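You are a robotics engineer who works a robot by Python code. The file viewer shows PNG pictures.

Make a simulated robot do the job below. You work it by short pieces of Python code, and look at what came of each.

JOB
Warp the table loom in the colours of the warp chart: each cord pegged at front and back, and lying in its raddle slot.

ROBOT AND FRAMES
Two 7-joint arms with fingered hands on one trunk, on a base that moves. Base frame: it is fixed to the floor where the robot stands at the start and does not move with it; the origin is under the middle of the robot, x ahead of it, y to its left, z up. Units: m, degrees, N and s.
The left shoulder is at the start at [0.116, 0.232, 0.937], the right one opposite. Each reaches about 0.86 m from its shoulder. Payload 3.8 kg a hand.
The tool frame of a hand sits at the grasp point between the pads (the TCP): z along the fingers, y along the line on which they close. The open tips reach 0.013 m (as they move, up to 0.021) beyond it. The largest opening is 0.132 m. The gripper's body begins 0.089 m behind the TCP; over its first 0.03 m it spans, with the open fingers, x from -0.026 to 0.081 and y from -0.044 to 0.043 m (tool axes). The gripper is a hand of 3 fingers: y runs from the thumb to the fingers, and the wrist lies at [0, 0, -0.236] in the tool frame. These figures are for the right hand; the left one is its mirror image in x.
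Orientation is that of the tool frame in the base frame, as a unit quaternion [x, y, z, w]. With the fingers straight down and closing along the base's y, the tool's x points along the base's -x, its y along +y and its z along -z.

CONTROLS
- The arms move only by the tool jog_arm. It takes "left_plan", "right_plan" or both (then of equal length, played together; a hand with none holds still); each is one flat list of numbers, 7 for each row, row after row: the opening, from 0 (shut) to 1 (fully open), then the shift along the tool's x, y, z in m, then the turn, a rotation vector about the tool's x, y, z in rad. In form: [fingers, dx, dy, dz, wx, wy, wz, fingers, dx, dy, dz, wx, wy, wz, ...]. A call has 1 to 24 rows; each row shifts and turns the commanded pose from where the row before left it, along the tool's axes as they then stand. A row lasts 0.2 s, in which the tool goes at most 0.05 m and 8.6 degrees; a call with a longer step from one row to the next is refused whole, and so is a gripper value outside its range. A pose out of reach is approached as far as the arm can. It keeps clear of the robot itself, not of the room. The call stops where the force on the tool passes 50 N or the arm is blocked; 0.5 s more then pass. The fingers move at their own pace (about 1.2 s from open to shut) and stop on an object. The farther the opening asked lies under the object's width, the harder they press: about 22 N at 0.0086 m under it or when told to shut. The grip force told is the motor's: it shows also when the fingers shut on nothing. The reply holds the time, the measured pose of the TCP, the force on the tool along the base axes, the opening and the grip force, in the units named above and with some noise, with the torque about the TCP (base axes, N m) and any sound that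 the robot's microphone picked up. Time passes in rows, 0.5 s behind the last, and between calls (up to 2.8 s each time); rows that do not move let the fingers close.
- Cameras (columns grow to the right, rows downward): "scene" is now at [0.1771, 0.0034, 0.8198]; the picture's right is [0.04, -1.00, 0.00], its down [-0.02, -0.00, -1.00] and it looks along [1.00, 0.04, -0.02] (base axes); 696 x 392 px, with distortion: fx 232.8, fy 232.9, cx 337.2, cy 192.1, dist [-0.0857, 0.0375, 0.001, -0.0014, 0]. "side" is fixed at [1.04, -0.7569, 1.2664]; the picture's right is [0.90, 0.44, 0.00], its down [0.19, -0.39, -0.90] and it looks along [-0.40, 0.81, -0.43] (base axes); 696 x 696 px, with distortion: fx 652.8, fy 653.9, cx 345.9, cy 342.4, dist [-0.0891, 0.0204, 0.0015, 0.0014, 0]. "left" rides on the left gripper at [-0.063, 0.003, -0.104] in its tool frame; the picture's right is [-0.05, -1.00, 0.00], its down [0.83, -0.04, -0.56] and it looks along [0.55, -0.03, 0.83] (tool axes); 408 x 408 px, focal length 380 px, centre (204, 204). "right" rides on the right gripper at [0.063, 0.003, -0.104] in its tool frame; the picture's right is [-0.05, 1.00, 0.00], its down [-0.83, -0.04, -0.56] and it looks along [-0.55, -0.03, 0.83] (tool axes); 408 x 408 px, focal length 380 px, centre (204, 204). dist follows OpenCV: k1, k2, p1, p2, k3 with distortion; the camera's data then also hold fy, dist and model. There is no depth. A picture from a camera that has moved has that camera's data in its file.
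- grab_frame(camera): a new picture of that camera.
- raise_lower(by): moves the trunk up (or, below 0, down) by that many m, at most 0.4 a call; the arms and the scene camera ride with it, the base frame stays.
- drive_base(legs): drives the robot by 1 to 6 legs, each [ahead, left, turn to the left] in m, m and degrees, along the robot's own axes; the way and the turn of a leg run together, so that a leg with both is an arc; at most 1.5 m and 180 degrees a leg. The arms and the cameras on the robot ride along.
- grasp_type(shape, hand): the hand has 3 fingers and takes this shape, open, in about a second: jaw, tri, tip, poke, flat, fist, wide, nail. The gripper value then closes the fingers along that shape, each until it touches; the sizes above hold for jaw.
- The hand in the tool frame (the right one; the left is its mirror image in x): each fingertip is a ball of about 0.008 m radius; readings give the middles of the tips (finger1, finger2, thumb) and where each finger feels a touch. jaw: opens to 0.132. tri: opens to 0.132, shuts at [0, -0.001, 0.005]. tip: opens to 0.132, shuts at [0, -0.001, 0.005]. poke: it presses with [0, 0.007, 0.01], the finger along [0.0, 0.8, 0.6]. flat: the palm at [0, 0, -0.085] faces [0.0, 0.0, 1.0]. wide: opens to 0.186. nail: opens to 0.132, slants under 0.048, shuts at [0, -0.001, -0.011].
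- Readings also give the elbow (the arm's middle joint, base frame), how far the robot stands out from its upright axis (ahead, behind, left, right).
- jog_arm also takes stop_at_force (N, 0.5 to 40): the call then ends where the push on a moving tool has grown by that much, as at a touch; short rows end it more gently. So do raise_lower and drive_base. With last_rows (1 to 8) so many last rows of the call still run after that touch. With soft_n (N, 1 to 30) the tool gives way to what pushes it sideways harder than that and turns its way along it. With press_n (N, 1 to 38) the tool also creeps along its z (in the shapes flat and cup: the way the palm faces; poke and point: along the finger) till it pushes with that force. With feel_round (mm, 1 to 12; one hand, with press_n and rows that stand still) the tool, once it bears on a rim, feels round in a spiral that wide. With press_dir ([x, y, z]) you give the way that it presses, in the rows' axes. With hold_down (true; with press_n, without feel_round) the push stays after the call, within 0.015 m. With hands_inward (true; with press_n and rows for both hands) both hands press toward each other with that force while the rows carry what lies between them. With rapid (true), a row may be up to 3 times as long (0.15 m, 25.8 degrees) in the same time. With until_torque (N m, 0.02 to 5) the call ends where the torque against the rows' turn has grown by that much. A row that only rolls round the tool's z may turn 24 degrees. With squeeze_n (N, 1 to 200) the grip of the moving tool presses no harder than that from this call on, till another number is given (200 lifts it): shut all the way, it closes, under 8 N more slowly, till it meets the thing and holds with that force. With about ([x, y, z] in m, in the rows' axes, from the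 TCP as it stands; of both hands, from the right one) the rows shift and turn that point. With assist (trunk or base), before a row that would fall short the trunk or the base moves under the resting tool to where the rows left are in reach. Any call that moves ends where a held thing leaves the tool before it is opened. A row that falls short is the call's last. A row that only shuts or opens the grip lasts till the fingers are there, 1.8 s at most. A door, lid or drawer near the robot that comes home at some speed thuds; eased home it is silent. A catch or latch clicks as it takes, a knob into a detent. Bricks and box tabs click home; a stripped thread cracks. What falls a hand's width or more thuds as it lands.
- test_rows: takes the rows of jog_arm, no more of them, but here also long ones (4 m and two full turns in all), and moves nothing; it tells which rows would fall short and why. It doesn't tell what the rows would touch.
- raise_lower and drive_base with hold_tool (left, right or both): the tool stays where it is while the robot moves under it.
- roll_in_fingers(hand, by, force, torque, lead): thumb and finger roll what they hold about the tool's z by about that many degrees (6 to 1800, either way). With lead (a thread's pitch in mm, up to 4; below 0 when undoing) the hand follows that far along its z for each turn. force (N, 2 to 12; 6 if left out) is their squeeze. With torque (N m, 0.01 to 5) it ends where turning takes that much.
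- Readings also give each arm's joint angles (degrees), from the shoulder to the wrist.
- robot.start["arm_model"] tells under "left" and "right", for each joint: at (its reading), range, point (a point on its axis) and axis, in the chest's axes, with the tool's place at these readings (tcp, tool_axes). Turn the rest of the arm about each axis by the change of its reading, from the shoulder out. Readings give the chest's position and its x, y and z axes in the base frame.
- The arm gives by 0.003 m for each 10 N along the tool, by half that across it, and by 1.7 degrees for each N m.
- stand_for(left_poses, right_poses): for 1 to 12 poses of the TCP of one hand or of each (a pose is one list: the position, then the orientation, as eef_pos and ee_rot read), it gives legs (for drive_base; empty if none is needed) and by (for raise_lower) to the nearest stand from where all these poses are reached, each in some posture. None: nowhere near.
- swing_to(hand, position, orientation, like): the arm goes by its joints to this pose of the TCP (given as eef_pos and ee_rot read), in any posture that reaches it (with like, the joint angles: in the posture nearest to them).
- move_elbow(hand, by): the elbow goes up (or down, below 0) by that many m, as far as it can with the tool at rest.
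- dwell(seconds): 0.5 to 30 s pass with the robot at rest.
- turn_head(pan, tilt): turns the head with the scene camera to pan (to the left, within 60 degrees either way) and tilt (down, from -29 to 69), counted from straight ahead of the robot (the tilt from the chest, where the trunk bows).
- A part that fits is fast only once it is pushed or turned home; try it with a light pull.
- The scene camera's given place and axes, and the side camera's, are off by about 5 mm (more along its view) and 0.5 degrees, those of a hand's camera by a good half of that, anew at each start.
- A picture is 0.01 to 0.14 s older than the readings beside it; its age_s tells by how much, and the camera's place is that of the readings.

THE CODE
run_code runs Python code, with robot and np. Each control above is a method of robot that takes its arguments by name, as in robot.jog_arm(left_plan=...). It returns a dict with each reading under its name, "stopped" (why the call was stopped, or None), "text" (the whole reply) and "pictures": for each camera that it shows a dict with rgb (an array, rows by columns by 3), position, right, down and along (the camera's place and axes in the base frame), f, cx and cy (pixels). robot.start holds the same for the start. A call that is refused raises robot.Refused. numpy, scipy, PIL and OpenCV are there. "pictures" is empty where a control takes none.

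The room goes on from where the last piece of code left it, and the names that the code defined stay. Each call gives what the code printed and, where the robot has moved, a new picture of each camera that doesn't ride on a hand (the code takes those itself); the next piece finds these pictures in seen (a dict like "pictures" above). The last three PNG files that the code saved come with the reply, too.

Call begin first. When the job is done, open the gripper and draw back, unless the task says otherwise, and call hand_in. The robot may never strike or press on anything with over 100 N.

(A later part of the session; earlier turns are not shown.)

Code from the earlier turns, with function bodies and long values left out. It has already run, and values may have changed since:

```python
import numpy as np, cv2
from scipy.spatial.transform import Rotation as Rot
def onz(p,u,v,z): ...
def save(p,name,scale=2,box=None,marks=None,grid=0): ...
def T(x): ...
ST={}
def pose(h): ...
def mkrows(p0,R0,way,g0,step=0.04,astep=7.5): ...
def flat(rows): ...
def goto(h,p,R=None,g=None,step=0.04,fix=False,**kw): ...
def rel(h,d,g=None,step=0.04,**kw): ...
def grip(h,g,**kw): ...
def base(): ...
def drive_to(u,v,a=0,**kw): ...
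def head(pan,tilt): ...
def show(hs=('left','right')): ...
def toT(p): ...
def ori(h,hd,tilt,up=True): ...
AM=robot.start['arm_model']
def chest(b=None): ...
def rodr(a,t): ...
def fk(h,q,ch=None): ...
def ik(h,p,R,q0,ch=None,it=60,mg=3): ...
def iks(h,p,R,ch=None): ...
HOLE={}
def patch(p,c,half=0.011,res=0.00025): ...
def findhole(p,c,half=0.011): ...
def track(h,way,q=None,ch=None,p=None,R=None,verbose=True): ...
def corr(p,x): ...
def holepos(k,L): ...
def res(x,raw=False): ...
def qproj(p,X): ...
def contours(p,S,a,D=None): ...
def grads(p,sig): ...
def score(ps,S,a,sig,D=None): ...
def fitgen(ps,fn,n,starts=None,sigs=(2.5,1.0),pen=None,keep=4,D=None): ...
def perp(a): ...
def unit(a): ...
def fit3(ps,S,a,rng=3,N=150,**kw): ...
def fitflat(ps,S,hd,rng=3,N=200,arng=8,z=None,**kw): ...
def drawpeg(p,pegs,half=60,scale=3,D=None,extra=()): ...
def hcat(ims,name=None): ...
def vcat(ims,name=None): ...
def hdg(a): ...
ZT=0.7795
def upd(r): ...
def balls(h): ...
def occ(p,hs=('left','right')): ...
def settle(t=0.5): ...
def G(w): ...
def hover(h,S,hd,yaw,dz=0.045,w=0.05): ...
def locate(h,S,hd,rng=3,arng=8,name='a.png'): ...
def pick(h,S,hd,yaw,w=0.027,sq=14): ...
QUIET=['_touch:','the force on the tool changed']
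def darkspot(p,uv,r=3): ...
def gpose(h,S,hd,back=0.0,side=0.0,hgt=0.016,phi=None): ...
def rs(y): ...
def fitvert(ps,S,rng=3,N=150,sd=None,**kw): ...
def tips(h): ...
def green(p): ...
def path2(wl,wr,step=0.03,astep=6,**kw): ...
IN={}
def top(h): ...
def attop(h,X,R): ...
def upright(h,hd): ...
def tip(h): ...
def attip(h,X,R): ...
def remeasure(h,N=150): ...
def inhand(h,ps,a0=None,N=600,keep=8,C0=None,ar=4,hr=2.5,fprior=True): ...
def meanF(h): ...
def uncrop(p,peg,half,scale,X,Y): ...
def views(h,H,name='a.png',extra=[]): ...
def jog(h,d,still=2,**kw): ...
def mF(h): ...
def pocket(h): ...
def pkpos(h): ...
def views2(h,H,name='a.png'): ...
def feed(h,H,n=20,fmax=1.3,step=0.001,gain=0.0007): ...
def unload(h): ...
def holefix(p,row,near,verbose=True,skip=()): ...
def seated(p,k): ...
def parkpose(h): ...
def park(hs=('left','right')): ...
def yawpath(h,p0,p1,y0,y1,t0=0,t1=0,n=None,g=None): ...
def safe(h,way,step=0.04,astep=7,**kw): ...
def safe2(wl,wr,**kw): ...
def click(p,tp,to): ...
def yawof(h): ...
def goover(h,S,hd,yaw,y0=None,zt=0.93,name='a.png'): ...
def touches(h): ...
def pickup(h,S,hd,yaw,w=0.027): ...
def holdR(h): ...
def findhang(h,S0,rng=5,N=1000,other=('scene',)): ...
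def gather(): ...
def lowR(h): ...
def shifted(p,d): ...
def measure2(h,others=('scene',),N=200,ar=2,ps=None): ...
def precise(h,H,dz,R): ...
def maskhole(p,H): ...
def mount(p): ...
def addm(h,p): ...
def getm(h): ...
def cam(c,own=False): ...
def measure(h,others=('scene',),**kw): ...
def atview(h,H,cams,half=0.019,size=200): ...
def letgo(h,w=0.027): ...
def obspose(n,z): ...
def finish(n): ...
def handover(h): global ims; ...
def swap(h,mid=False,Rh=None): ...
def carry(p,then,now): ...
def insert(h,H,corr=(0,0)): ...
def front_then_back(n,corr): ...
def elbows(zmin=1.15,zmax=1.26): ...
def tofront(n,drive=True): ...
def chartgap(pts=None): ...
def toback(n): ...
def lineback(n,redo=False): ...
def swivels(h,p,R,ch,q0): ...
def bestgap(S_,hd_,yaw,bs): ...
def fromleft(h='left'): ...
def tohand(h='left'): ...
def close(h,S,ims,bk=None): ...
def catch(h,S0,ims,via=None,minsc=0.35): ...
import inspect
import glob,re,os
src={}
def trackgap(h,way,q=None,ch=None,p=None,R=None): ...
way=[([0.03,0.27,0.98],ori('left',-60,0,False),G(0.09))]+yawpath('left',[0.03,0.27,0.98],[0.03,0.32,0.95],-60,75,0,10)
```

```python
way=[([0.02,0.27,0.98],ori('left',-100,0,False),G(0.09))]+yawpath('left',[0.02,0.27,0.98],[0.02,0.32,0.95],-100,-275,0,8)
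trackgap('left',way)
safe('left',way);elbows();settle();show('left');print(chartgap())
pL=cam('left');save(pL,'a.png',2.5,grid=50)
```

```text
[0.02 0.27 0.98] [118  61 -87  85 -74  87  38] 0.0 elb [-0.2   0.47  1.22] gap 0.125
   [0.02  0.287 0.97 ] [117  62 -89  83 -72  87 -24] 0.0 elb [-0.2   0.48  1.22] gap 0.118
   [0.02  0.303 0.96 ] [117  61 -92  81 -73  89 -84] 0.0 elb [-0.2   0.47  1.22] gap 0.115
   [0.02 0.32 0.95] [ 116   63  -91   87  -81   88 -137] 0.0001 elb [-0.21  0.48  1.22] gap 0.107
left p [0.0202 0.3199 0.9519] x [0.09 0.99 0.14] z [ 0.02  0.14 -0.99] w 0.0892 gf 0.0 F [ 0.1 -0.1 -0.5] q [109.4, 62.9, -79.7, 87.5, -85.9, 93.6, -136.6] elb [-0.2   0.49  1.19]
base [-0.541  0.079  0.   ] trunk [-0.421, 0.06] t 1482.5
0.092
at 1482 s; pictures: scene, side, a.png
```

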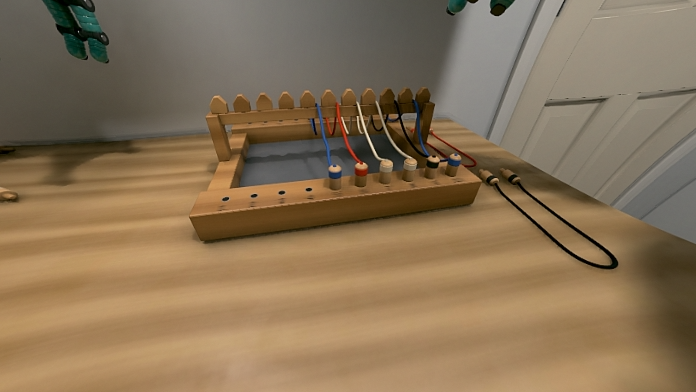

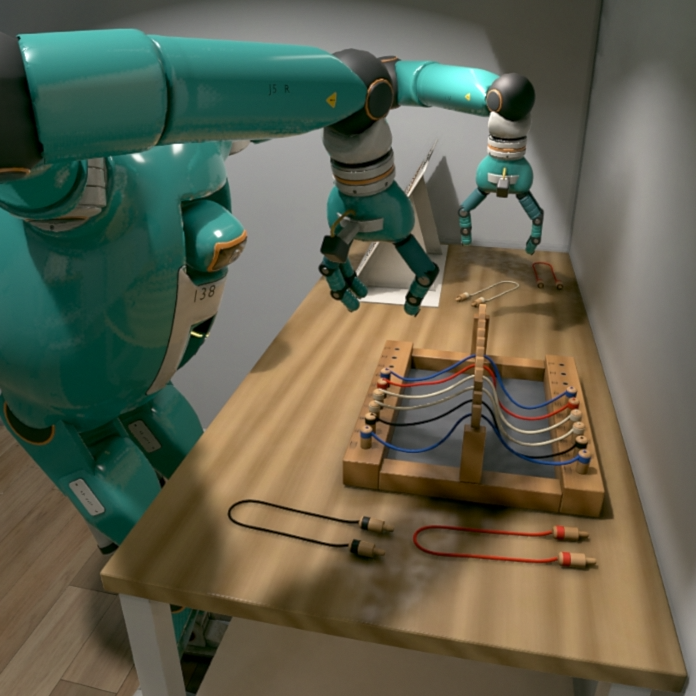

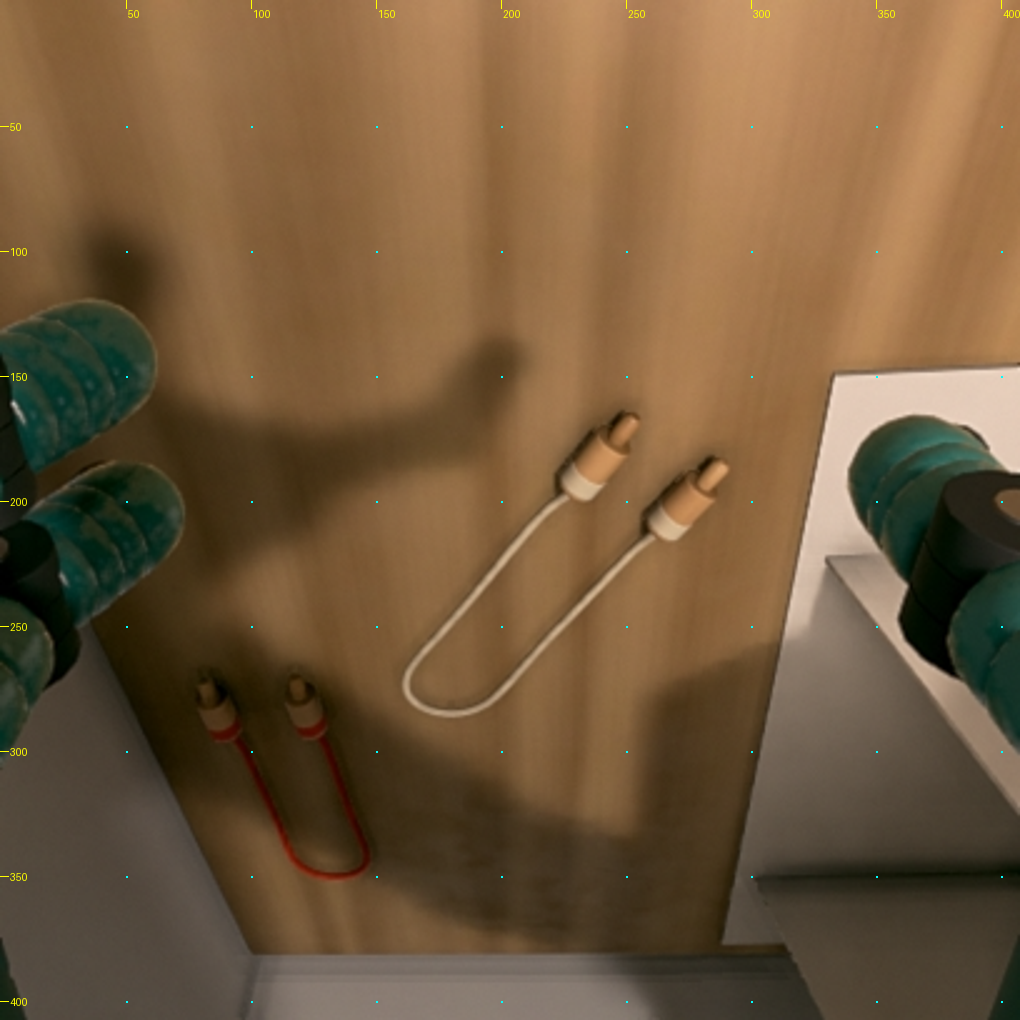

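```python
CL2,hC2=click(pL,(252,165),(229,197));CL1,hC1=click(pL,(288,184),(264,213))
RL1,hR1=click(pL,(118,271),(126,293));RL2,hR2=click(pL,(81,272),(92,294))
print('chart foot',onz(pL,333,149,ZT+0.003),onz(pL,288,377,ZT+0.003),'wall corner',onz(pL,100,381,ZT))
q_=occ(pL,('left',))
CL2,a_,sc,x=fitflat([q_],CL2,hC2,rng=2,arng=6);hC2=hdg(a_);print(CL2,hC2,sc)
def leanR(yaw,lean,ldir):
    ax=np.array([-np.sin(np.radians(ldir)),np.cos(np.radians(ldir)),0])
    return Rot.from_rotvec(ax*np.radians(lean)).as_matrix()@ori('left',yaw,0,False)
def gaps(M,R,yaw,bs):
    for b in bs:
        o=swivels('left',M,R,chest(b),[110,50,-90,60,-75,75,(yaw+136+180)%360-180])
        if o: g_,q,e=max(o,key=lambda t:t[0]);print('  ',b,'gap',g_,q.round().astype(int),e.round(2))
        else: print('  ',b,'no')
bs=[(-0.54,v,0) for v in (0.0,0.08,0.15,0.22,0.3)]
for yaw in (hC2,hC2-180):
    M,R,g=hover('left',CL2,hC2,yaw,dz=0);print(yaw);gaps(M,R,yaw,bs)
yaw=hC2;print('lean 10 toward +u');gaps(M,leanR(yaw,10,0),yaw,bs)
print('lean 10 toward -v');gaps(M,leanR(yaw,10,-90),yaw,bs)
print('lean 12 toward -30');gaps(M,leanR(yaw,12,-30),yaw,bs)
```

```text
clicked S [-0.0075  0.4417  0.7863] hd -118.6 len 0.0395
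clicked S [-0.0398  0.4626  0.7863] hd -118.5 len 0.0387
clicked S [0.1243 0.581  0.7863] hd -87.7 len 0.0406
clicked S [0.1648 0.5819 0.7863] hd -86.6 len 0.041
chart foot [-0.0792  0.4193  0.7825] [-0.0887  0.8406  0.7825] wall corner [0.2102 0.8572 0.7795]
[-0.0056  0.4406  0.7863] -112.93884938416461 0.4487402609297582
-112.93884938416461
   (-0.54, 0.0, 0) gap 0.012 [ 120   70 -142   75  -48   48  -19] [-0.24  0.45  1.22]
   (-0.54, 0.08, 0) gap 0.02 [ 124   65 -141   84  -53   44   -4] [-0.22  0.5   1.23]
   (-0.54, 0.15, 0) gap 0.026 [ 126   59 -141   88  -55   42    6] [-0.2   0.54  1.24]
   (-0.54, 0.22, 0) gap 0.034 [ 130   48 -144   89  -49   39   12] [-0.18  0.55  1.25]
   (-0.54, 0.3, 0) gap 0.037 [ 131   38 -142   87  -46   39   19] [-0.17  0.57  1.25]
-292.9388493841646
   (-0.54, 0.0, 0) no
   (-0.54, 0.08, 0) no
   (-0.54, 0.15, 0) gap 0.019 [ 120   63 -129   89  -65   49 -169] [-0.21  0.56  1.22]
   (-0.54, 0.22, 0) gap 0.034 [ 129   49 -143   89  -51   39 -167] [-0.18  0.55  1.25]
   (-0.54, 0.3, 0) gap 0.038 [ 132   36 -144   87  -42   37 -164] [-0.17  0.56  1.25]
lean 10 toward +u
   (-0.54, 0.0, 0) gap 0.024 [ 116   62 -143   61  -38   61  -27] [-0.21  0.42  1.19]
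   (-0.54, 0.08, 0) gap 0.035 [ 120   58 -142   71  -41   57  -14] [-0.19  0.47  1.21]
   (-0.54, 0.15, 0) gap 0.042 [ 123   53 -141   76  -41   55   -5] [-0.18  0.51  1.22]
   (-0.54, 0.22, 0) gap 0.049 [ 126   44 -144   77  -35   52   -1] [-0.17  0.53  1.23]
   (-0.54, 0.3, 0) gap 0.051 [ 127   34 -142   75  -31   52    5] [-0.16  0.56  1.23]
lean 10 toward -v
   (-0.54, 0.0, 0) gap 0.013 [ 121   68 -141   80  -65   49   -2] [-0.23  0.44  1.22]
   (-0.54, 0.08, 0) gap 0.021 [ 125   62 -141   87  -67   48   11] [-0.21  0.48  1.23]
   (-0.54, 0.15, 0) gap 0.031 [ 129   51 -145   89  -62   45   18] [-0.18  0.5   1.25]
   (-0.54, 0.22, 0) gap 0.035 [ 130   42 -143   89  -58   45   24] [-0.17  0.52  1.25]
   (-0.54, 0.3, 0) gap 0.036 [ 131   32 -141   84  -53   46   28] [-0.16  0.54  1.24]
lean 12 toward -30
   (-0.54, 0.0, 0) gap 0.029 [ 118   60 -145   64  -43   60  -20] [-0.2   0.41  1.2 ]
   (-0.54, 0.08, 0) gap 0.039 [ 122   55 -144   72  -45   57   -8] [-0.19  0.46  1.22]
   (-0.54, 0.15, 0) gap 0.045 [ 124   49 -143   76  -44   56    0] [-0.17  0.49  1.22]
   (-0.54, 0.22, 0) gap 0.049 [ 126   41 -142   76  -42   56    6] [-0.16  0.52  1.22]
   (-0.54, 0.3, 0) gap 0.051 [ 128   29 -144   72  -32   55    8] [-0.16  0.53  1.22]
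at 1482 s; pictures: none, as the robot has not moved
```

```python
def elbowup(h='left',zmax=1.31):
    e=T(ST[h+'_elbow']);q=ST[h+'_joint angles']
    if e[2]<zmax-0.01 and q[2]>-136: upd(robot.move_elbow(hand=h,by=float(min(0.06,zmax-e[2]))))
def creep(p1,R1,g=None,d=0.02,want=0.06,mn=0.018,h='left'):
    p0,R0=pose(h);rv=Rot.from_matrix(R0.T@R1).as_rotvec();p1=np.array(p1,float)
    n=max(1,int(np.ceil(max(np.linalg.norm(p1-p0)/d,np.degrees(np.linalg.norm(rv))/10))));out=[]
    for i in range(1,n+1):
        if chartgap()<want: elbowup()
        if chartgap()<mn: show(h);raise RuntimeError('gap %.3f'%chartgap())
        safe(h,[(p0+(p1-p0)*i/n,R0@Rot.from_rotvec(rv*i/n).as_matrix(),g)],step=0.012,astep=5);out.append(chartgap())
    if chartgap()<want: elbowup()
    print('gaps',out,chartgap())
hC2=-117
safe('left',yawpath('left',[0.02,0.32,0.95],[0.02,0.29,0.96],-275,hC2,8,0,g=G(0.05)));elbows()
drive_to(-0.54,0.24,0,hold_tool='left');show();print(chartgap())
M,R,g=hover('left',CL2,hC2,hC2)
creep([M[0],M[1],0.94],R,g,d=0.05);show('left')
creep(M+[0,0,0.03],R,g);show('left')
CL2,hC2=locate('left',CL2,hC2,rng=3,arng=8)
```

```text
!! stops so far: 1
   !! stopped in leg 1: the robot was blocked (the scanner: something stands in the base's way); the commanded pose is now the measured one
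   STOPPED: stopped in leg 1: the robot was blocked (the scanner: something stands in the base's way); the commanded pose is now the measured one
left p [0.0194 0.291  0.9603] x [-0.46 -0.89 -0.01] z [ 0.01  0.01 -1.  ] w 0.0492 gf 0.1 F [-0.1 -0.4 -0.7] q [113.7, 57.6, -84.1, 85.2, -77.6, 86.4, 24.7] elb [-0.19  0.5   1.21]
right p [-0.1104 -0.0666  1.0025] x [-0.24 -0.91 -0.35] z [ 0.09  0.33 -0.94] w 0.0491 gf 0.0 F [-0.2 -0.4 -0.3] q [114.7, 89.7, -82.9, 122.4, 113.8, -66.8, -110.0] elb [-0.32 -0.38  1.23]
base [-0.54   0.121 -0.5  ] trunk [-0.425, 0.056] t 1491.1
0.106
   !! stops so far: 1
   !! stops so far: 1
   !! stops so far: 1
   !! stops so far: 1
gaps [np.float64(0.1), np.float64(0.097), np.float64(0.092), np.float64(0.089)] 0.089
left p [0.0007 0.4518 0.9395] x [-0.45 -0.89  0.  ] z [ 0. -0. -1.] w 0.0492 gf 0.0 F [ 0.8 -0.2  0.7] q [108.3, 78.8, -84.0, 90.9, -77.7, 84.6, 8.4] elb [-0.26  0.6   1.2 ]
base [-0.54   0.121 -0.5  ] trunk [-0.419, 0.063] t 1496.0
   !! stops so far: 1
   !! stops so far: 1
   !! stops so far: 1
   !! stops so far: 1
   !! stops so far: 1
   !! stops so far: 1
gaps [np.float64(0.076), np.float64(0.063), np.float64(0.05), np.float64(0.056)] 0.069
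left p [-0.0024  0.4511  0.8672] x [-0.45 -0.89  0.  ] z [ 0. -0. -1.] w 0.0492 gf 0.2 F [-0.3 -0.   0.5] q [138.5, 64.0, -146.1, 90.4, -49.8, 49.6, -4.3] elb [-0.23  0.52  1.28]
base [-0.54   0.121 -0.5  ] trunk [-0.419, 0.063] t 1501.9
   !! stops so far: 1
peg [-0.0095  0.4422  0.7863] -122.3 score 0.48 shift [-3.3  1.3 -1.8]
at 1502 s; pictures: scene, side, a.png
```

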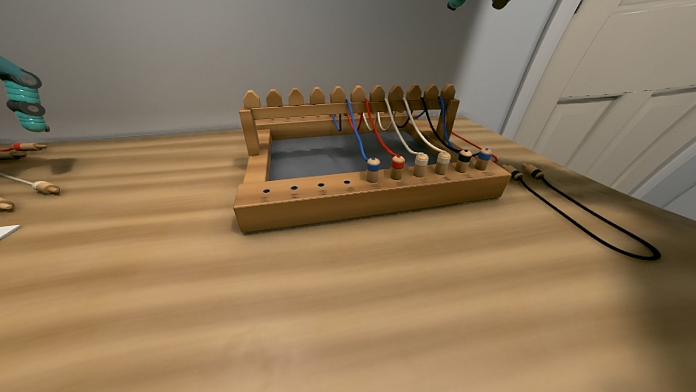

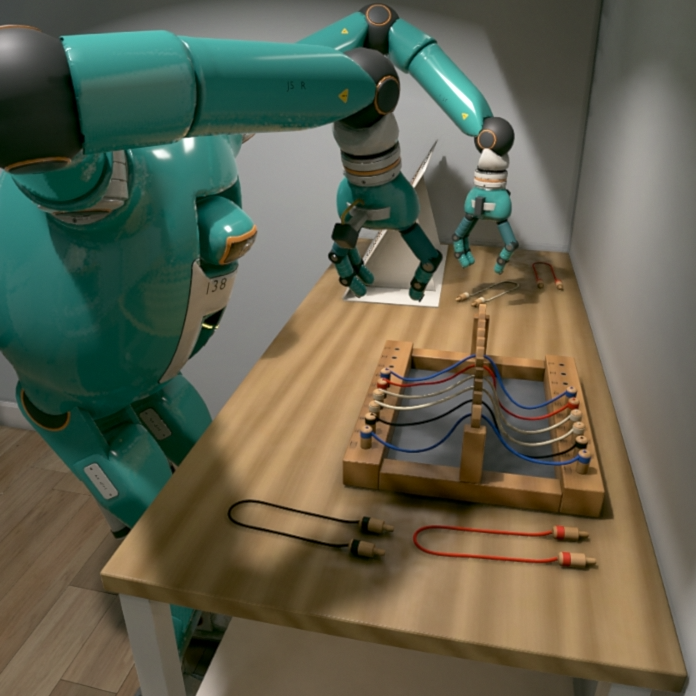

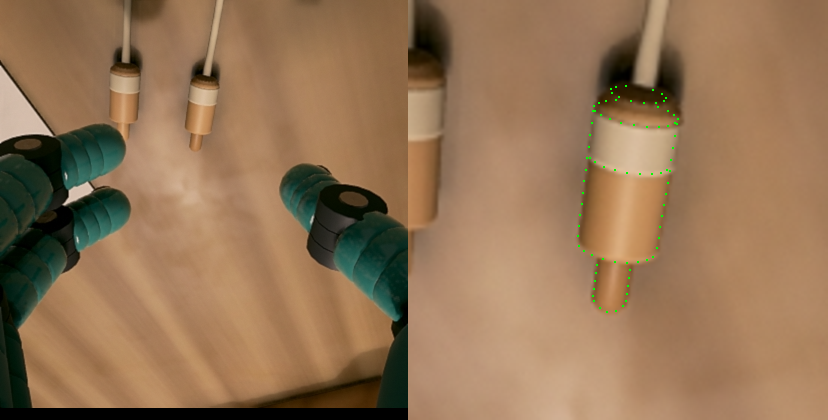

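```python
M,R,g=hover('left',CL2,hC2,hC2)
creep(M,R,g,d=0.015,want=0.08);show('left')
CL2,hC2=locate('left',CL2,hC2,rng=2,arng=5)
M,R,g=hover('left',CL2,hC2,hC2,dz=0)
trackgap('left',[(M,R)])
s=cam('side');save(s,'b.png',4,(380,80,580,320))
```

```text
   !! stops so far: 1
   !! stops so far: 1
gaps [np.float64(0.059), np.float64(0.047)] 0.047
left p [-0.003   0.4527  0.8372] x [-0.54 -0.84 -0.01] z [-0.    0.01 -1.  ] w 0.0492 gf 0.0 F [ 0.4 -0.2  0.5] q [132.7, 65.5, -140.7, 90.6, -56.2, 49.0, -5.6] elb [-0.22  0.54  1.26]
base [-0.54   0.121 -0.5  ] trunk [-0.419, 0.063] t 1504.0
   !! stops so far: 1
peg [-0.0079  0.4425  0.7863] -123.1 score 0.48 shift [ 1.7  0.2 -0.3]
   [-0.001  0.453  0.793] [ 110   71 -112   89  -75   58    1] 0.0002 elb [-0.23  0.57  1.18] gap 0.002
at 1505 s; pictures: scene, side, a.png, b.png
```

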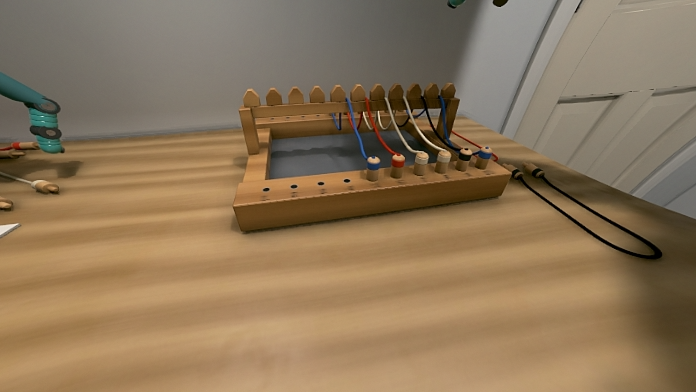

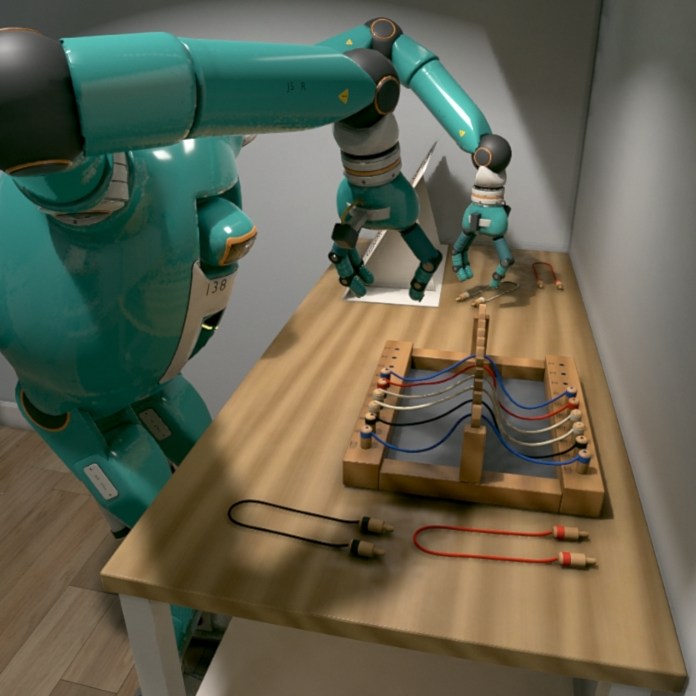

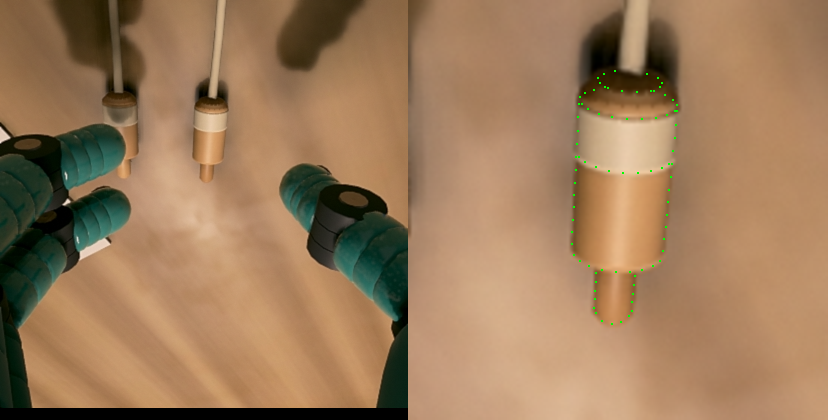

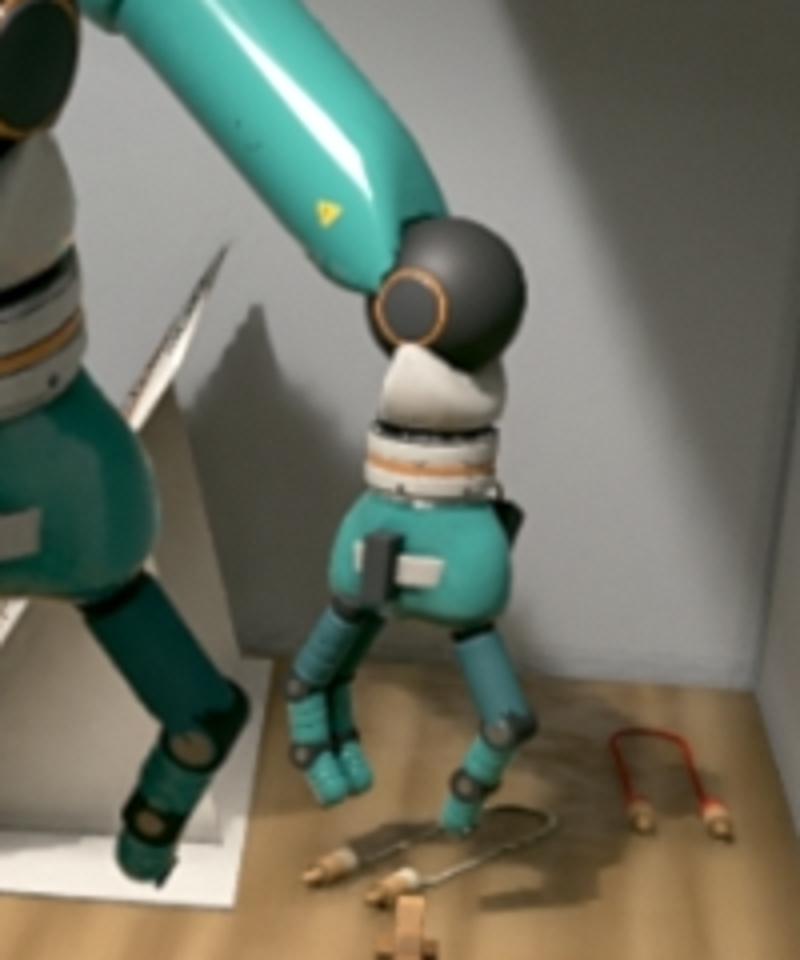

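```python
QUIET=tuple(QUIET)+('stops so far',)
def elbowup(h='left',zmax=1.31):
    e=T(ST[h+'_elbow']);q=ST[h+'_joint angles']
    if e[2]<zmax-0.01 and q[2]>-143: upd(robot.move_elbow(hand=h,by=float(min(0.06,zmax-e[2]))))
def pickup2(S,hd,yaw,R=None,w=0.027,h='left',dz=0.0):
    M,R0,g=hover(h,S,hd,yaw,dz=0.012+dz,w=w);R=R0 if R is None else R
    grip(h,g);creep(M,R,g,d=0.012,want=0.1,mn=0.012);goto(h,M,R,g,step=0.01)
    p,_=pose(h)
    r=robot.jog_arm(**{h+'_plan':flat(mkrows(p,pose(h)[1],[(M-[0,0,0.0122],R)],g,0.004)[0])},stop_at_force=3);ST.update({k:v for k,v in r.items() if k!='pictures'})
    d=pose(h)[0]-M+[0,0,0.012];print('down',d,'gap',chartgap())
    global sidelow;sidelow=cam('side')
    if d[2]>0.003: raise RuntimeError('stopped early')
    grip(h,0.0,squeeze_n=14);settle()
    rel(h,[0,0,0.03],step=0.008);settle();tips(h)
    a=R.T@np.array([np.cos(np.radians(hd)),np.sin(np.radians(hd)),0]);a=np.array([np.sign(a[0]),0,0.])
    IN[h]=(0.0135*a+[0,0,0.005],a)
    if not(0.007<ST[h+'_width']<0.015 and touches(h)>=2): raise RuntimeError('bad pick')
pickup2(CL2,hC2,hC2);show('left');print(chartgap())
hcat([save(sidelow,None,2.5,(380,80,580,320)),save(cam('left'),None,1.47)],'a.png')
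```

```text
!! left hand out of reach, approached as far as the arm can: row 1
   !! left hand out of reach, approached as far as the arm can: row 1
gaps [np.float64(0.042), np.float64(0.038), np.float64(0.031)] 0.031
down [ 0.0002 -0.0013  0.0002] gap 0.019
   tips [[-0.0116, 0.0128, 0.0043], [0.0123, 0.0111, 0.005], [-0.0003, -0.0124, 0.0038]] w 0.0101 gf 13.8 ['left_touch: [[-0.0115, 0.0065, 0.0064], [0.0102, 0.0069, 0.0073], [0.0003, -0.0072, 0.0062]]']
left p [-0.0019  0.4515  0.8242] x [-0.55 -0.84  0.  ] z [-0.01 -0.   -1.  ] w 0.0101 gf 13.8 F [-0.3  0.4  1. ] q [124.7, 69.8, -127.7, 90.0, -65.0, 54.7, -2.3] elb [-0.23  0.56  1.22]
base [-0.54   0.121 -0.5  ] trunk [-0.412, 0.07] t 1515.4
0.032
at 1515 s; pictures: scene, side, a.png
```

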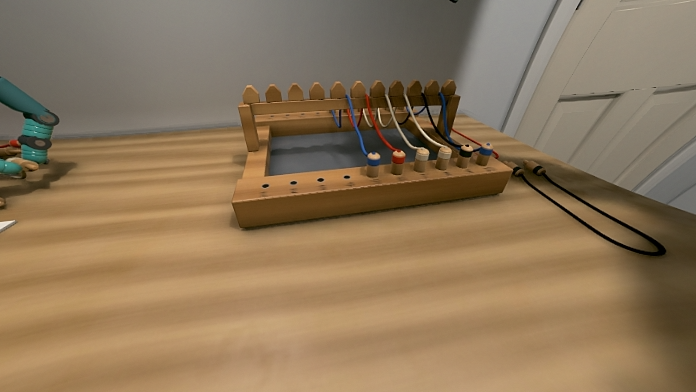

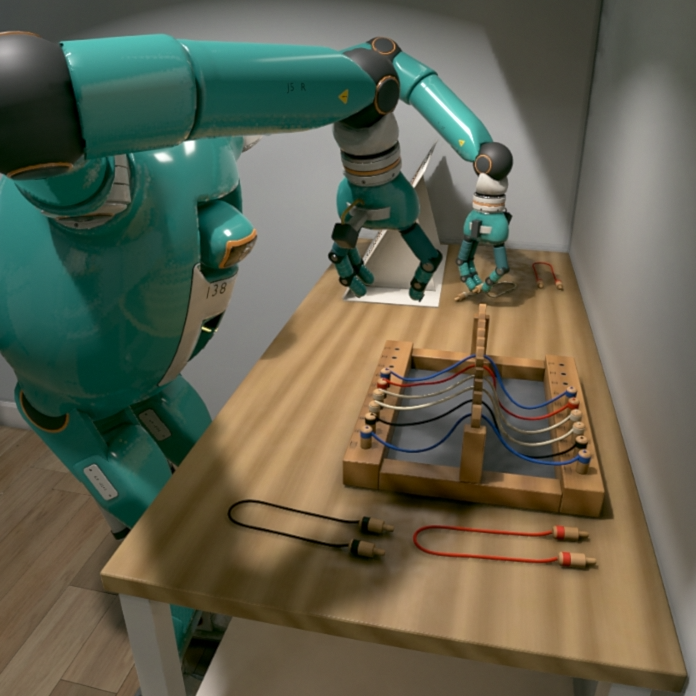

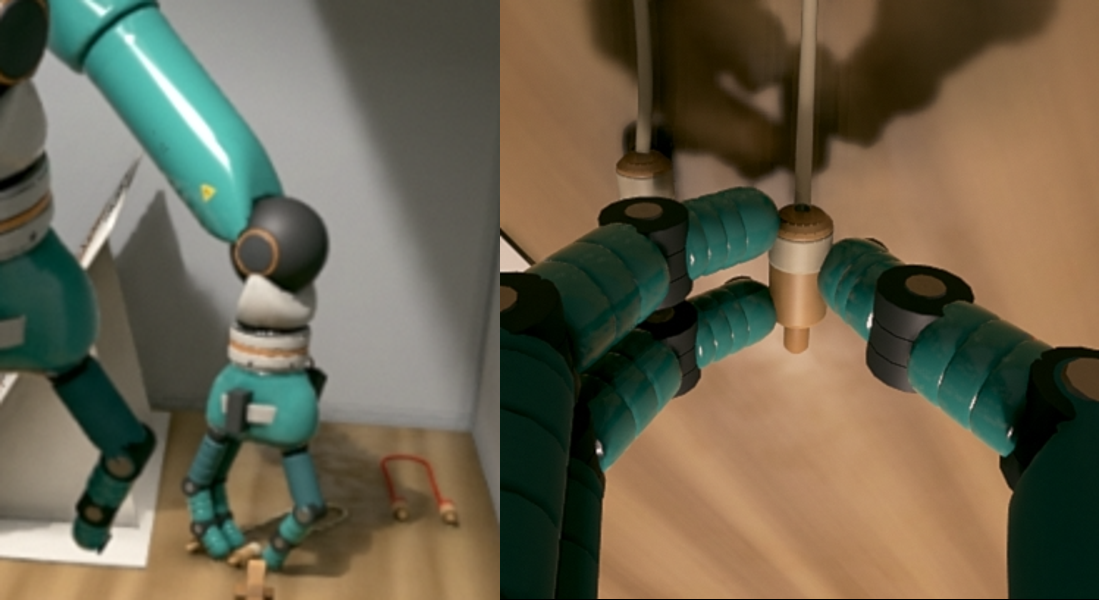

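```python
h='left';P,R=pose(h)
creep(P+[0.02,-0.01,0.05],R,None,d=0.02,want=0.05)
safe(h,[attop(h,[0.05,0.39,0.93],ori(h,-105,10,False))],step=0.015,astep=3);elbows();print(chartgap())
fromleft();print(chartgap())
```

```text
!! left hand out of reach, approached as far as the arm can: row 1
gaps [np.float64(0.053), np.float64(0.065), np.float64(0.077)] 0.077
0.123
left p [-0.0004  0.2908  1.1995] x [ 0.14 -0.4   0.91] z [ 0.31 -0.85 -0.42] w 0.009 gf 14.3 F [ 0.5  0.2 -0.6] q [118.4, 92.6, -78.1, 99.0, -26.7, 49.7, 41.2] elb [-0.33  0.63  1.23]
base [-0.54   0.121 -0.5  ] trunk [-0.419, 0.063] t 1531.4
0.182
at 1532 s; pictures: scene, side
```

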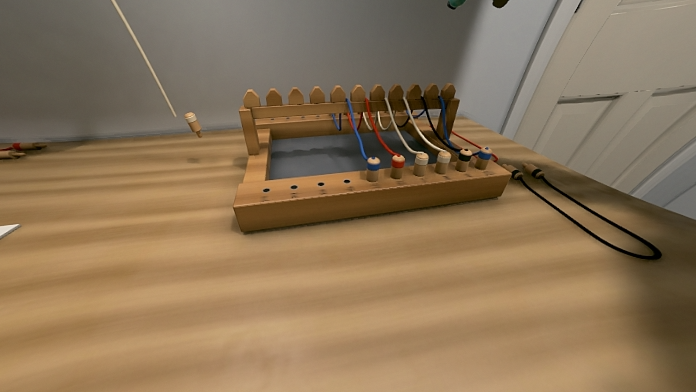

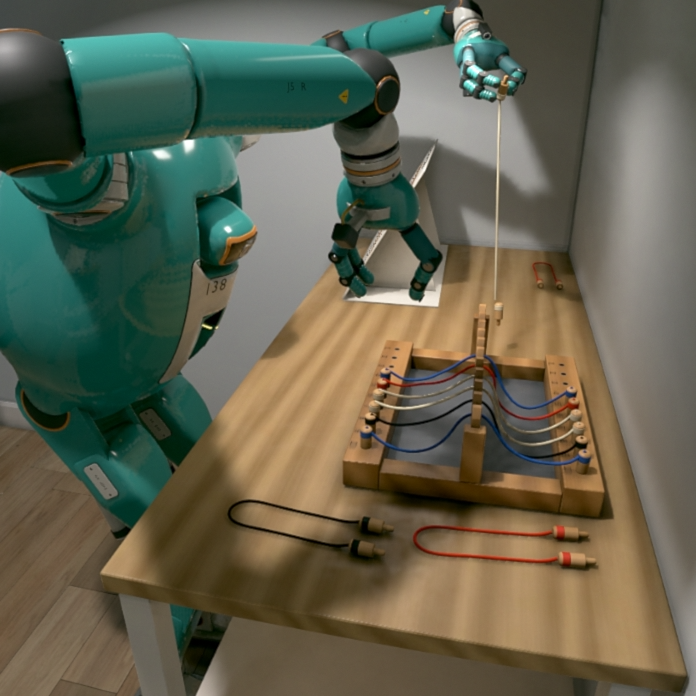

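```python
tohand();show()
head(50,60);a=cam('scene');head(0,65);b=cam('scene');head(0,15)
vcat([save(a,None,1.5),save(b,None,1.5)],'a.png')
```

```text
left p [-0.26   -0.0043  1.2173] x [ 0.15 -0.55  0.82] z [ 0.21 -0.79 -0.57] w 0.0089 gf 14.2 F [-0.1  0.1  0. ] q [116.2, 70.5, -53.8, 110.1, -62.4, 56.0, 88.5] elb [-0.41  0.44  1.23]
right p [-0.2887 -0.1879  1.001 ] x [-0.24 -0.91 -0.34] z [ 0.08  0.33 -0.94] w 0.0491 gf 0.0 F [-0.3 -0.4  0.1] q [116.2, 90.4, -82.2, 122.7, 114.5, -67.8, -109.7] elb [-0.5  -0.5   1.23]
base [-0.713 -0.    -0.2  ] trunk [-0.419, 0.063] t 1546.7
   !! cut short: leg 1
   !! cut short: leg 1
at 1551 s; pictures: scene, side, a.png
```

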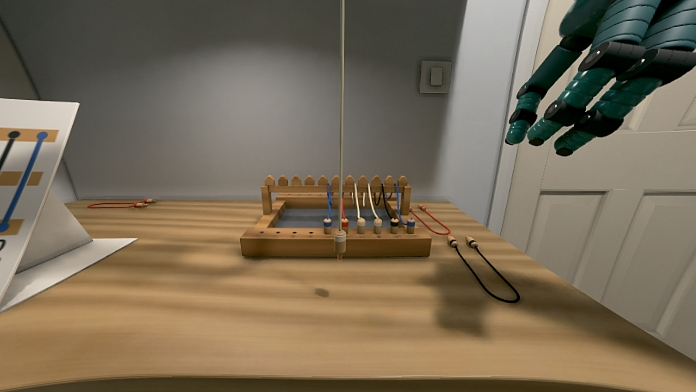

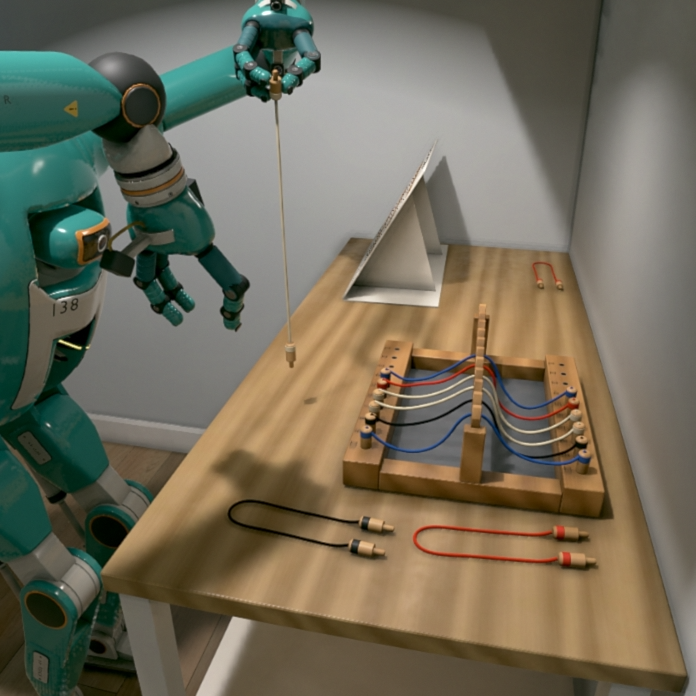

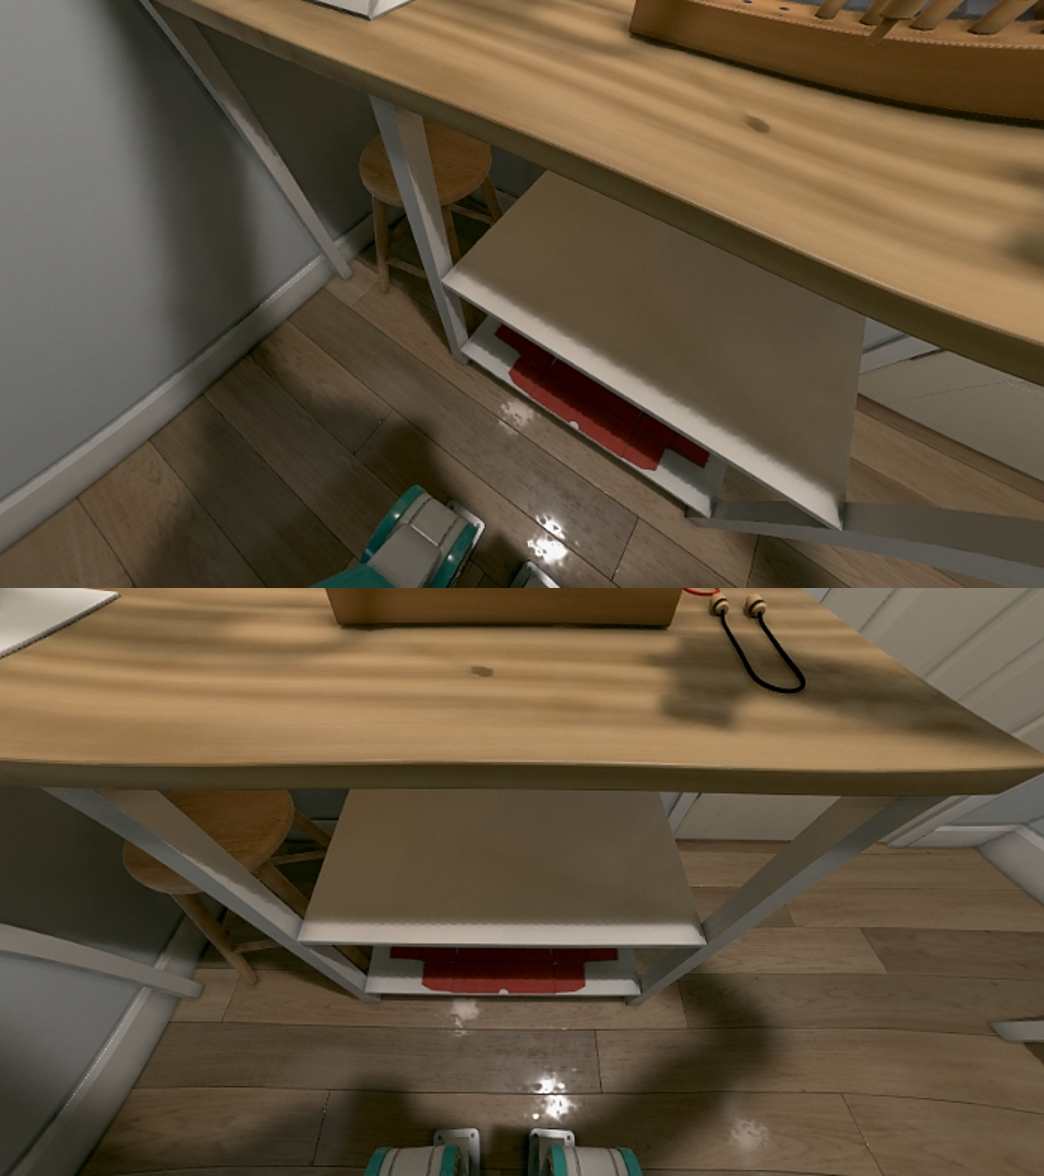

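```python
print('leg foot',onz(a,460/1.5,358/1.5,0),onz(b,372/1.5,(1000-588)/1.5,0),'far leg',onz(a,345/1.5,278/1.5,0),'stool foot',onz(a,385/1.5,292/1.5,0))
print([ (k,v) for k,v in ST.items() if 'out' in k or 'stand' in k])
print(ST['text'][:1500])
settle(2)
handover('left');show()
```

```text
leg foot [-0.327   0.3524  0.    ] [-0.3321  0.3503  0.    ] far leg [-0.3261  0.8336  0.    ] stool foot [-0.2896  0.6849  0.    ]
[("right joints allow a turn about the tool's z of", [300.0, -60.0]), ('stands out', [0.507, 0.28, 0.505, 0.577]), ("left joints allow a turn about the tool's z of", [270.0, -120.0]), ('left hand out of reach, approached as far as the arm can', 'row 1')]
time_s: 1551.2
left_eef_pos: [0.611, -0.0709, 1.2173]
left_ee_rot: [0.764, -0.449, 0.399, 0.234]
left_contact_force: [0.4, -0.4, 0.9]
left_wrist_torque: [0.01, 0.01, -0.01]
left_width: 0.0089
left_grip_force: 13.9
left_shape: jaw
left_fingertips: [[-0.0117, 0.0125, 0.0047], [0.0115, 0.0118, 0.0055], [0.0003, -0.0119, 0.0038]]
left_touch: [[-0.0109, 0.0063, 0.006], [0.0115, 0.0065, 0.0055], [-0.0004, -0.0061, 0.0061]]
left_joint angles: [116.2, 70.5, -53.8, 110.1, -62.4, 56.0, 88.5]
left_elbow: [0.3561, 0.3202, 1.2318]
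right_eef_pos: [0.6282, -0.256, 1.001]
right_ee_rot: [-0.692, 0.7, 0.124, 0.123]
right_contact_force: [-0.4, 0.8, 0.3]
right_wrist_torque: [0.01, 0.02, -0.01]
right_width: 0.0491
right_grip_force: 0.0
right_shape: jaw
right_fingertips: [[0.0122, 0.0338, 0.0048], [-0.012, 0.0321, 0.0044], [0.0003, -0.0335, 0.0036]]
right_joint angles: [116.2, 90.4, -82.2, 122.7, 114.5, -67.8, -109.7]
right_elbow: [0.5021, -0.6085, 1.2308]
trunk travel left (down, up): [-0.419, 0.063]
robot x, y, heading: [0.171, -0.1779, 14.0]
stands out: [0.507, 0.28, 0.505, 0.577]
chest position: [0.1898, -0.1697, 1.1212]
chest axes: [[0.9056, 0.2269, -0.3583], [-0.243, 0.97, 0.0], [0.3476, 0.0871, 0.9336]]
head pan, tilt: [0.0, 15.1]
stops so far: 1
hang [-0.2596 -0.0033  0.8575] scores [0.49, 0.41] shift [ 1.2 -2.  -2.2]
   near [-1.4 -0.3 -0. ] 0.53
   tips [[0.0128, 0.0115, 0.0049], [-0.0124, 0.0126, 0.0053], [0.0002, -0.0079, 0.0039]] w 0.0056 gf 5.5 ['right_touch: [[0.0062, 0.0087, 0.0068], [-0.0068, 0.009, 0.0043], [-0.0002, -0.0008, 0.0035]]']
let go at [-0.2606  0.0208  0.916 ] 1
hang [-0.2619  0.0242  0.8785] scores [0.44, 0.48] shift [-1.4  5.3 -8.5]
hang [-0.2621  0.0245  0.8787] scores [0.45, 0.46] shift [-0.2  0.3  0.2]
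   near [ 0.2 -0.1  1.1] 0.44
   tips [[-0.013, 0.0106, 0.0059], [0.0119, 0.0081, 0.0051], [0.0003, -0.0117, 0.0041]] w 0.0048 gf 4.9 ['left_touch: [[-0.0066, 0.0076, 0.0056], [0.0059, 0.0044, 0.0038], [0.0, -0.0051, 0.0035]]']
left S [-0.0045  0.0022  0.0188] phi 14.7 roll 0.7 grip at 14.3 d [12.7 13.8 13.7] off [ 1.  -0.7] [0.34, 0.41]
right S [0.0011 0.0053 0.0193] phi 4.8 roll -1.9 grip at 14.3 d [13.4 14.  13.7] off [-1.8 -1.5] [0.27, 0.42]
left p [-0.2971  0.1029  1.0237] x [ 0.27 -0.93  0.26] z [-0.02 -0.27 -0.96] w 0.0052 gf 5.0 F [-0.4  0.4  0.6] q [110.4, 70.0, -66.7, 116.2, -67.8, 80.9, 88.1] elb [-0.41  0.44  1.22]
right p [-0.1992 -0.1137  1.0227] x [-0.5  -0.83 -0.25] z [ 0.06  0.26 -0.96] w 0.0056 gf 5.6 F [-0.1 -0.4  0.1] q [120.5, 66.0, -83.9, 97.6, 113.7, -75.4, -93.1] elb [-0.4  -0.41  1.24]
base [-0.713 -0.    -0.2  ] trunk [-0.424, 0.058] t 1593.1
at 1593 s; pictures: scene, side, a.png
```

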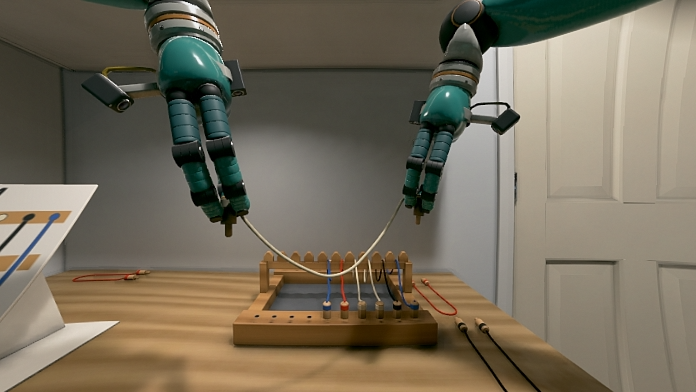

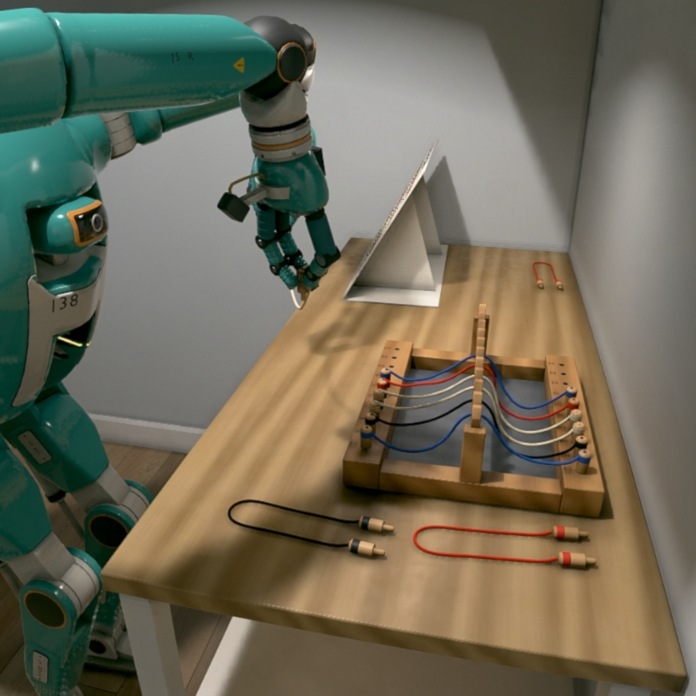

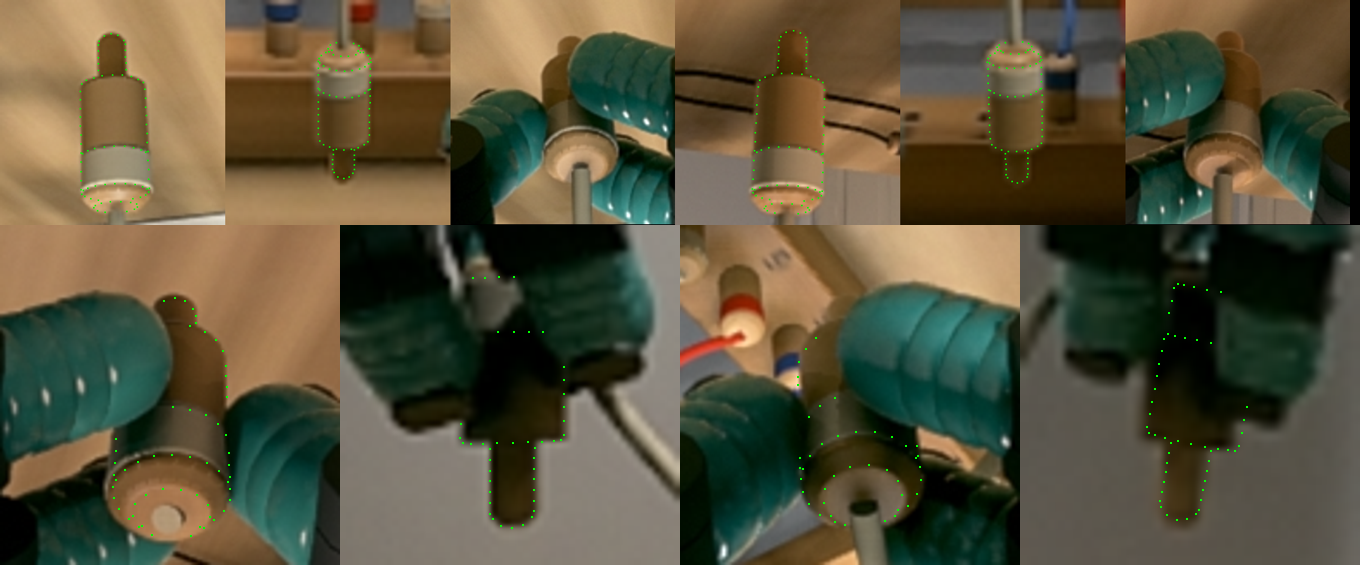

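```python
QUIET=tuple(QUIET)+('cut short: leg',)
def tofront(n,drive=True,bv=None,bu=-0.54):
    Hf=HOLE['f',n];vh=Hf[1];Rl=upright('left',-88);Rr=upright('right',45)
    if drive: elbows();drive_to(bu,min(vh+0.055,0.10) if bv is None else bv,0)
    b=base();X=[-0.17,min(b[1]+0.01,vh+0.06),1.04]
    safe2([attop('left',X,upright('left',-150))],[attop('right',[0.04,min(vh,b[1])-0.05,1.04],Rr)],step=0.025);elbows();head(0,0);settle()
    s1=occ(cam('scene'),('left',));t1=pose('left')
    safe('left',[attop('left',X,Rl)]);elbows();settle()
    m=measure2('left',ps=[occ(cam('left',True),('left',)),occ(cam('scene'),('left',)),carry(s1,t1,pose('left'))]);Rl=upright('left',-88)
    safe2([attop('left',[-0.125,vh+0.02,0.96],Rl)],[attop('right',[0.055,vh-0.02,1.02],Rr)],step=0.025);elbows()
    safe2([attip('left',Hf+[0,0,0.03],Rl)],[attop('right',[0.055,vh-0.005,1.005],Rr)],step=0.025)
    head(np.degrees(np.arctan2(vh-b[1],0.3)),35);precise('left',Hf,0.006,Rl);show()
    return vcat([m,atview('left',Hf,('left','scene','side'))])
n=4; tofront(n).save('a.png'); print(chartgap())
```

```text
left S [-0.0044  0.002   0.0189] phi 14.7 roll 0.3 grip at 14.6 d [12.8 13.7 13.6] off [ 0.5 -0.3  0.2 -1. ] [0.31, 0.41, 0.39]
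   corrected [-0.2 -1.1 -2.1]
left p [-0.1212  0.0492  0.8587] x [ 0.04 -0.97  0.26] z [ 0.01 -0.26 -0.97] w 0.0052 gf 5.1 F [ 0.  -0.6 -0.2] q [113.1, 40.0, -90.2, 106.2, -87.5, 59.2, 91.9] elb [-0.16  0.39  1.17]
right p [0.0576 0.0384 0.9985] x [-0.71 -0.7  -0.08] z [ 0.04  0.08 -1.  ] w 0.0056 gf 6.0 F [ 1.3 -0.4  0.5] q [124.1, 42.1, -90.0, 65.6, 111.4, -83.7, -86.7] elb [-0.17 -0.18  1.23]
base [-0.546  0.105  0.   ] trunk [-0.419, 0.063] t 1611.9
   model tip-hole [1.1 0.  7. ]
0.076
at 1612 s; pictures: scene, side, a.png
```

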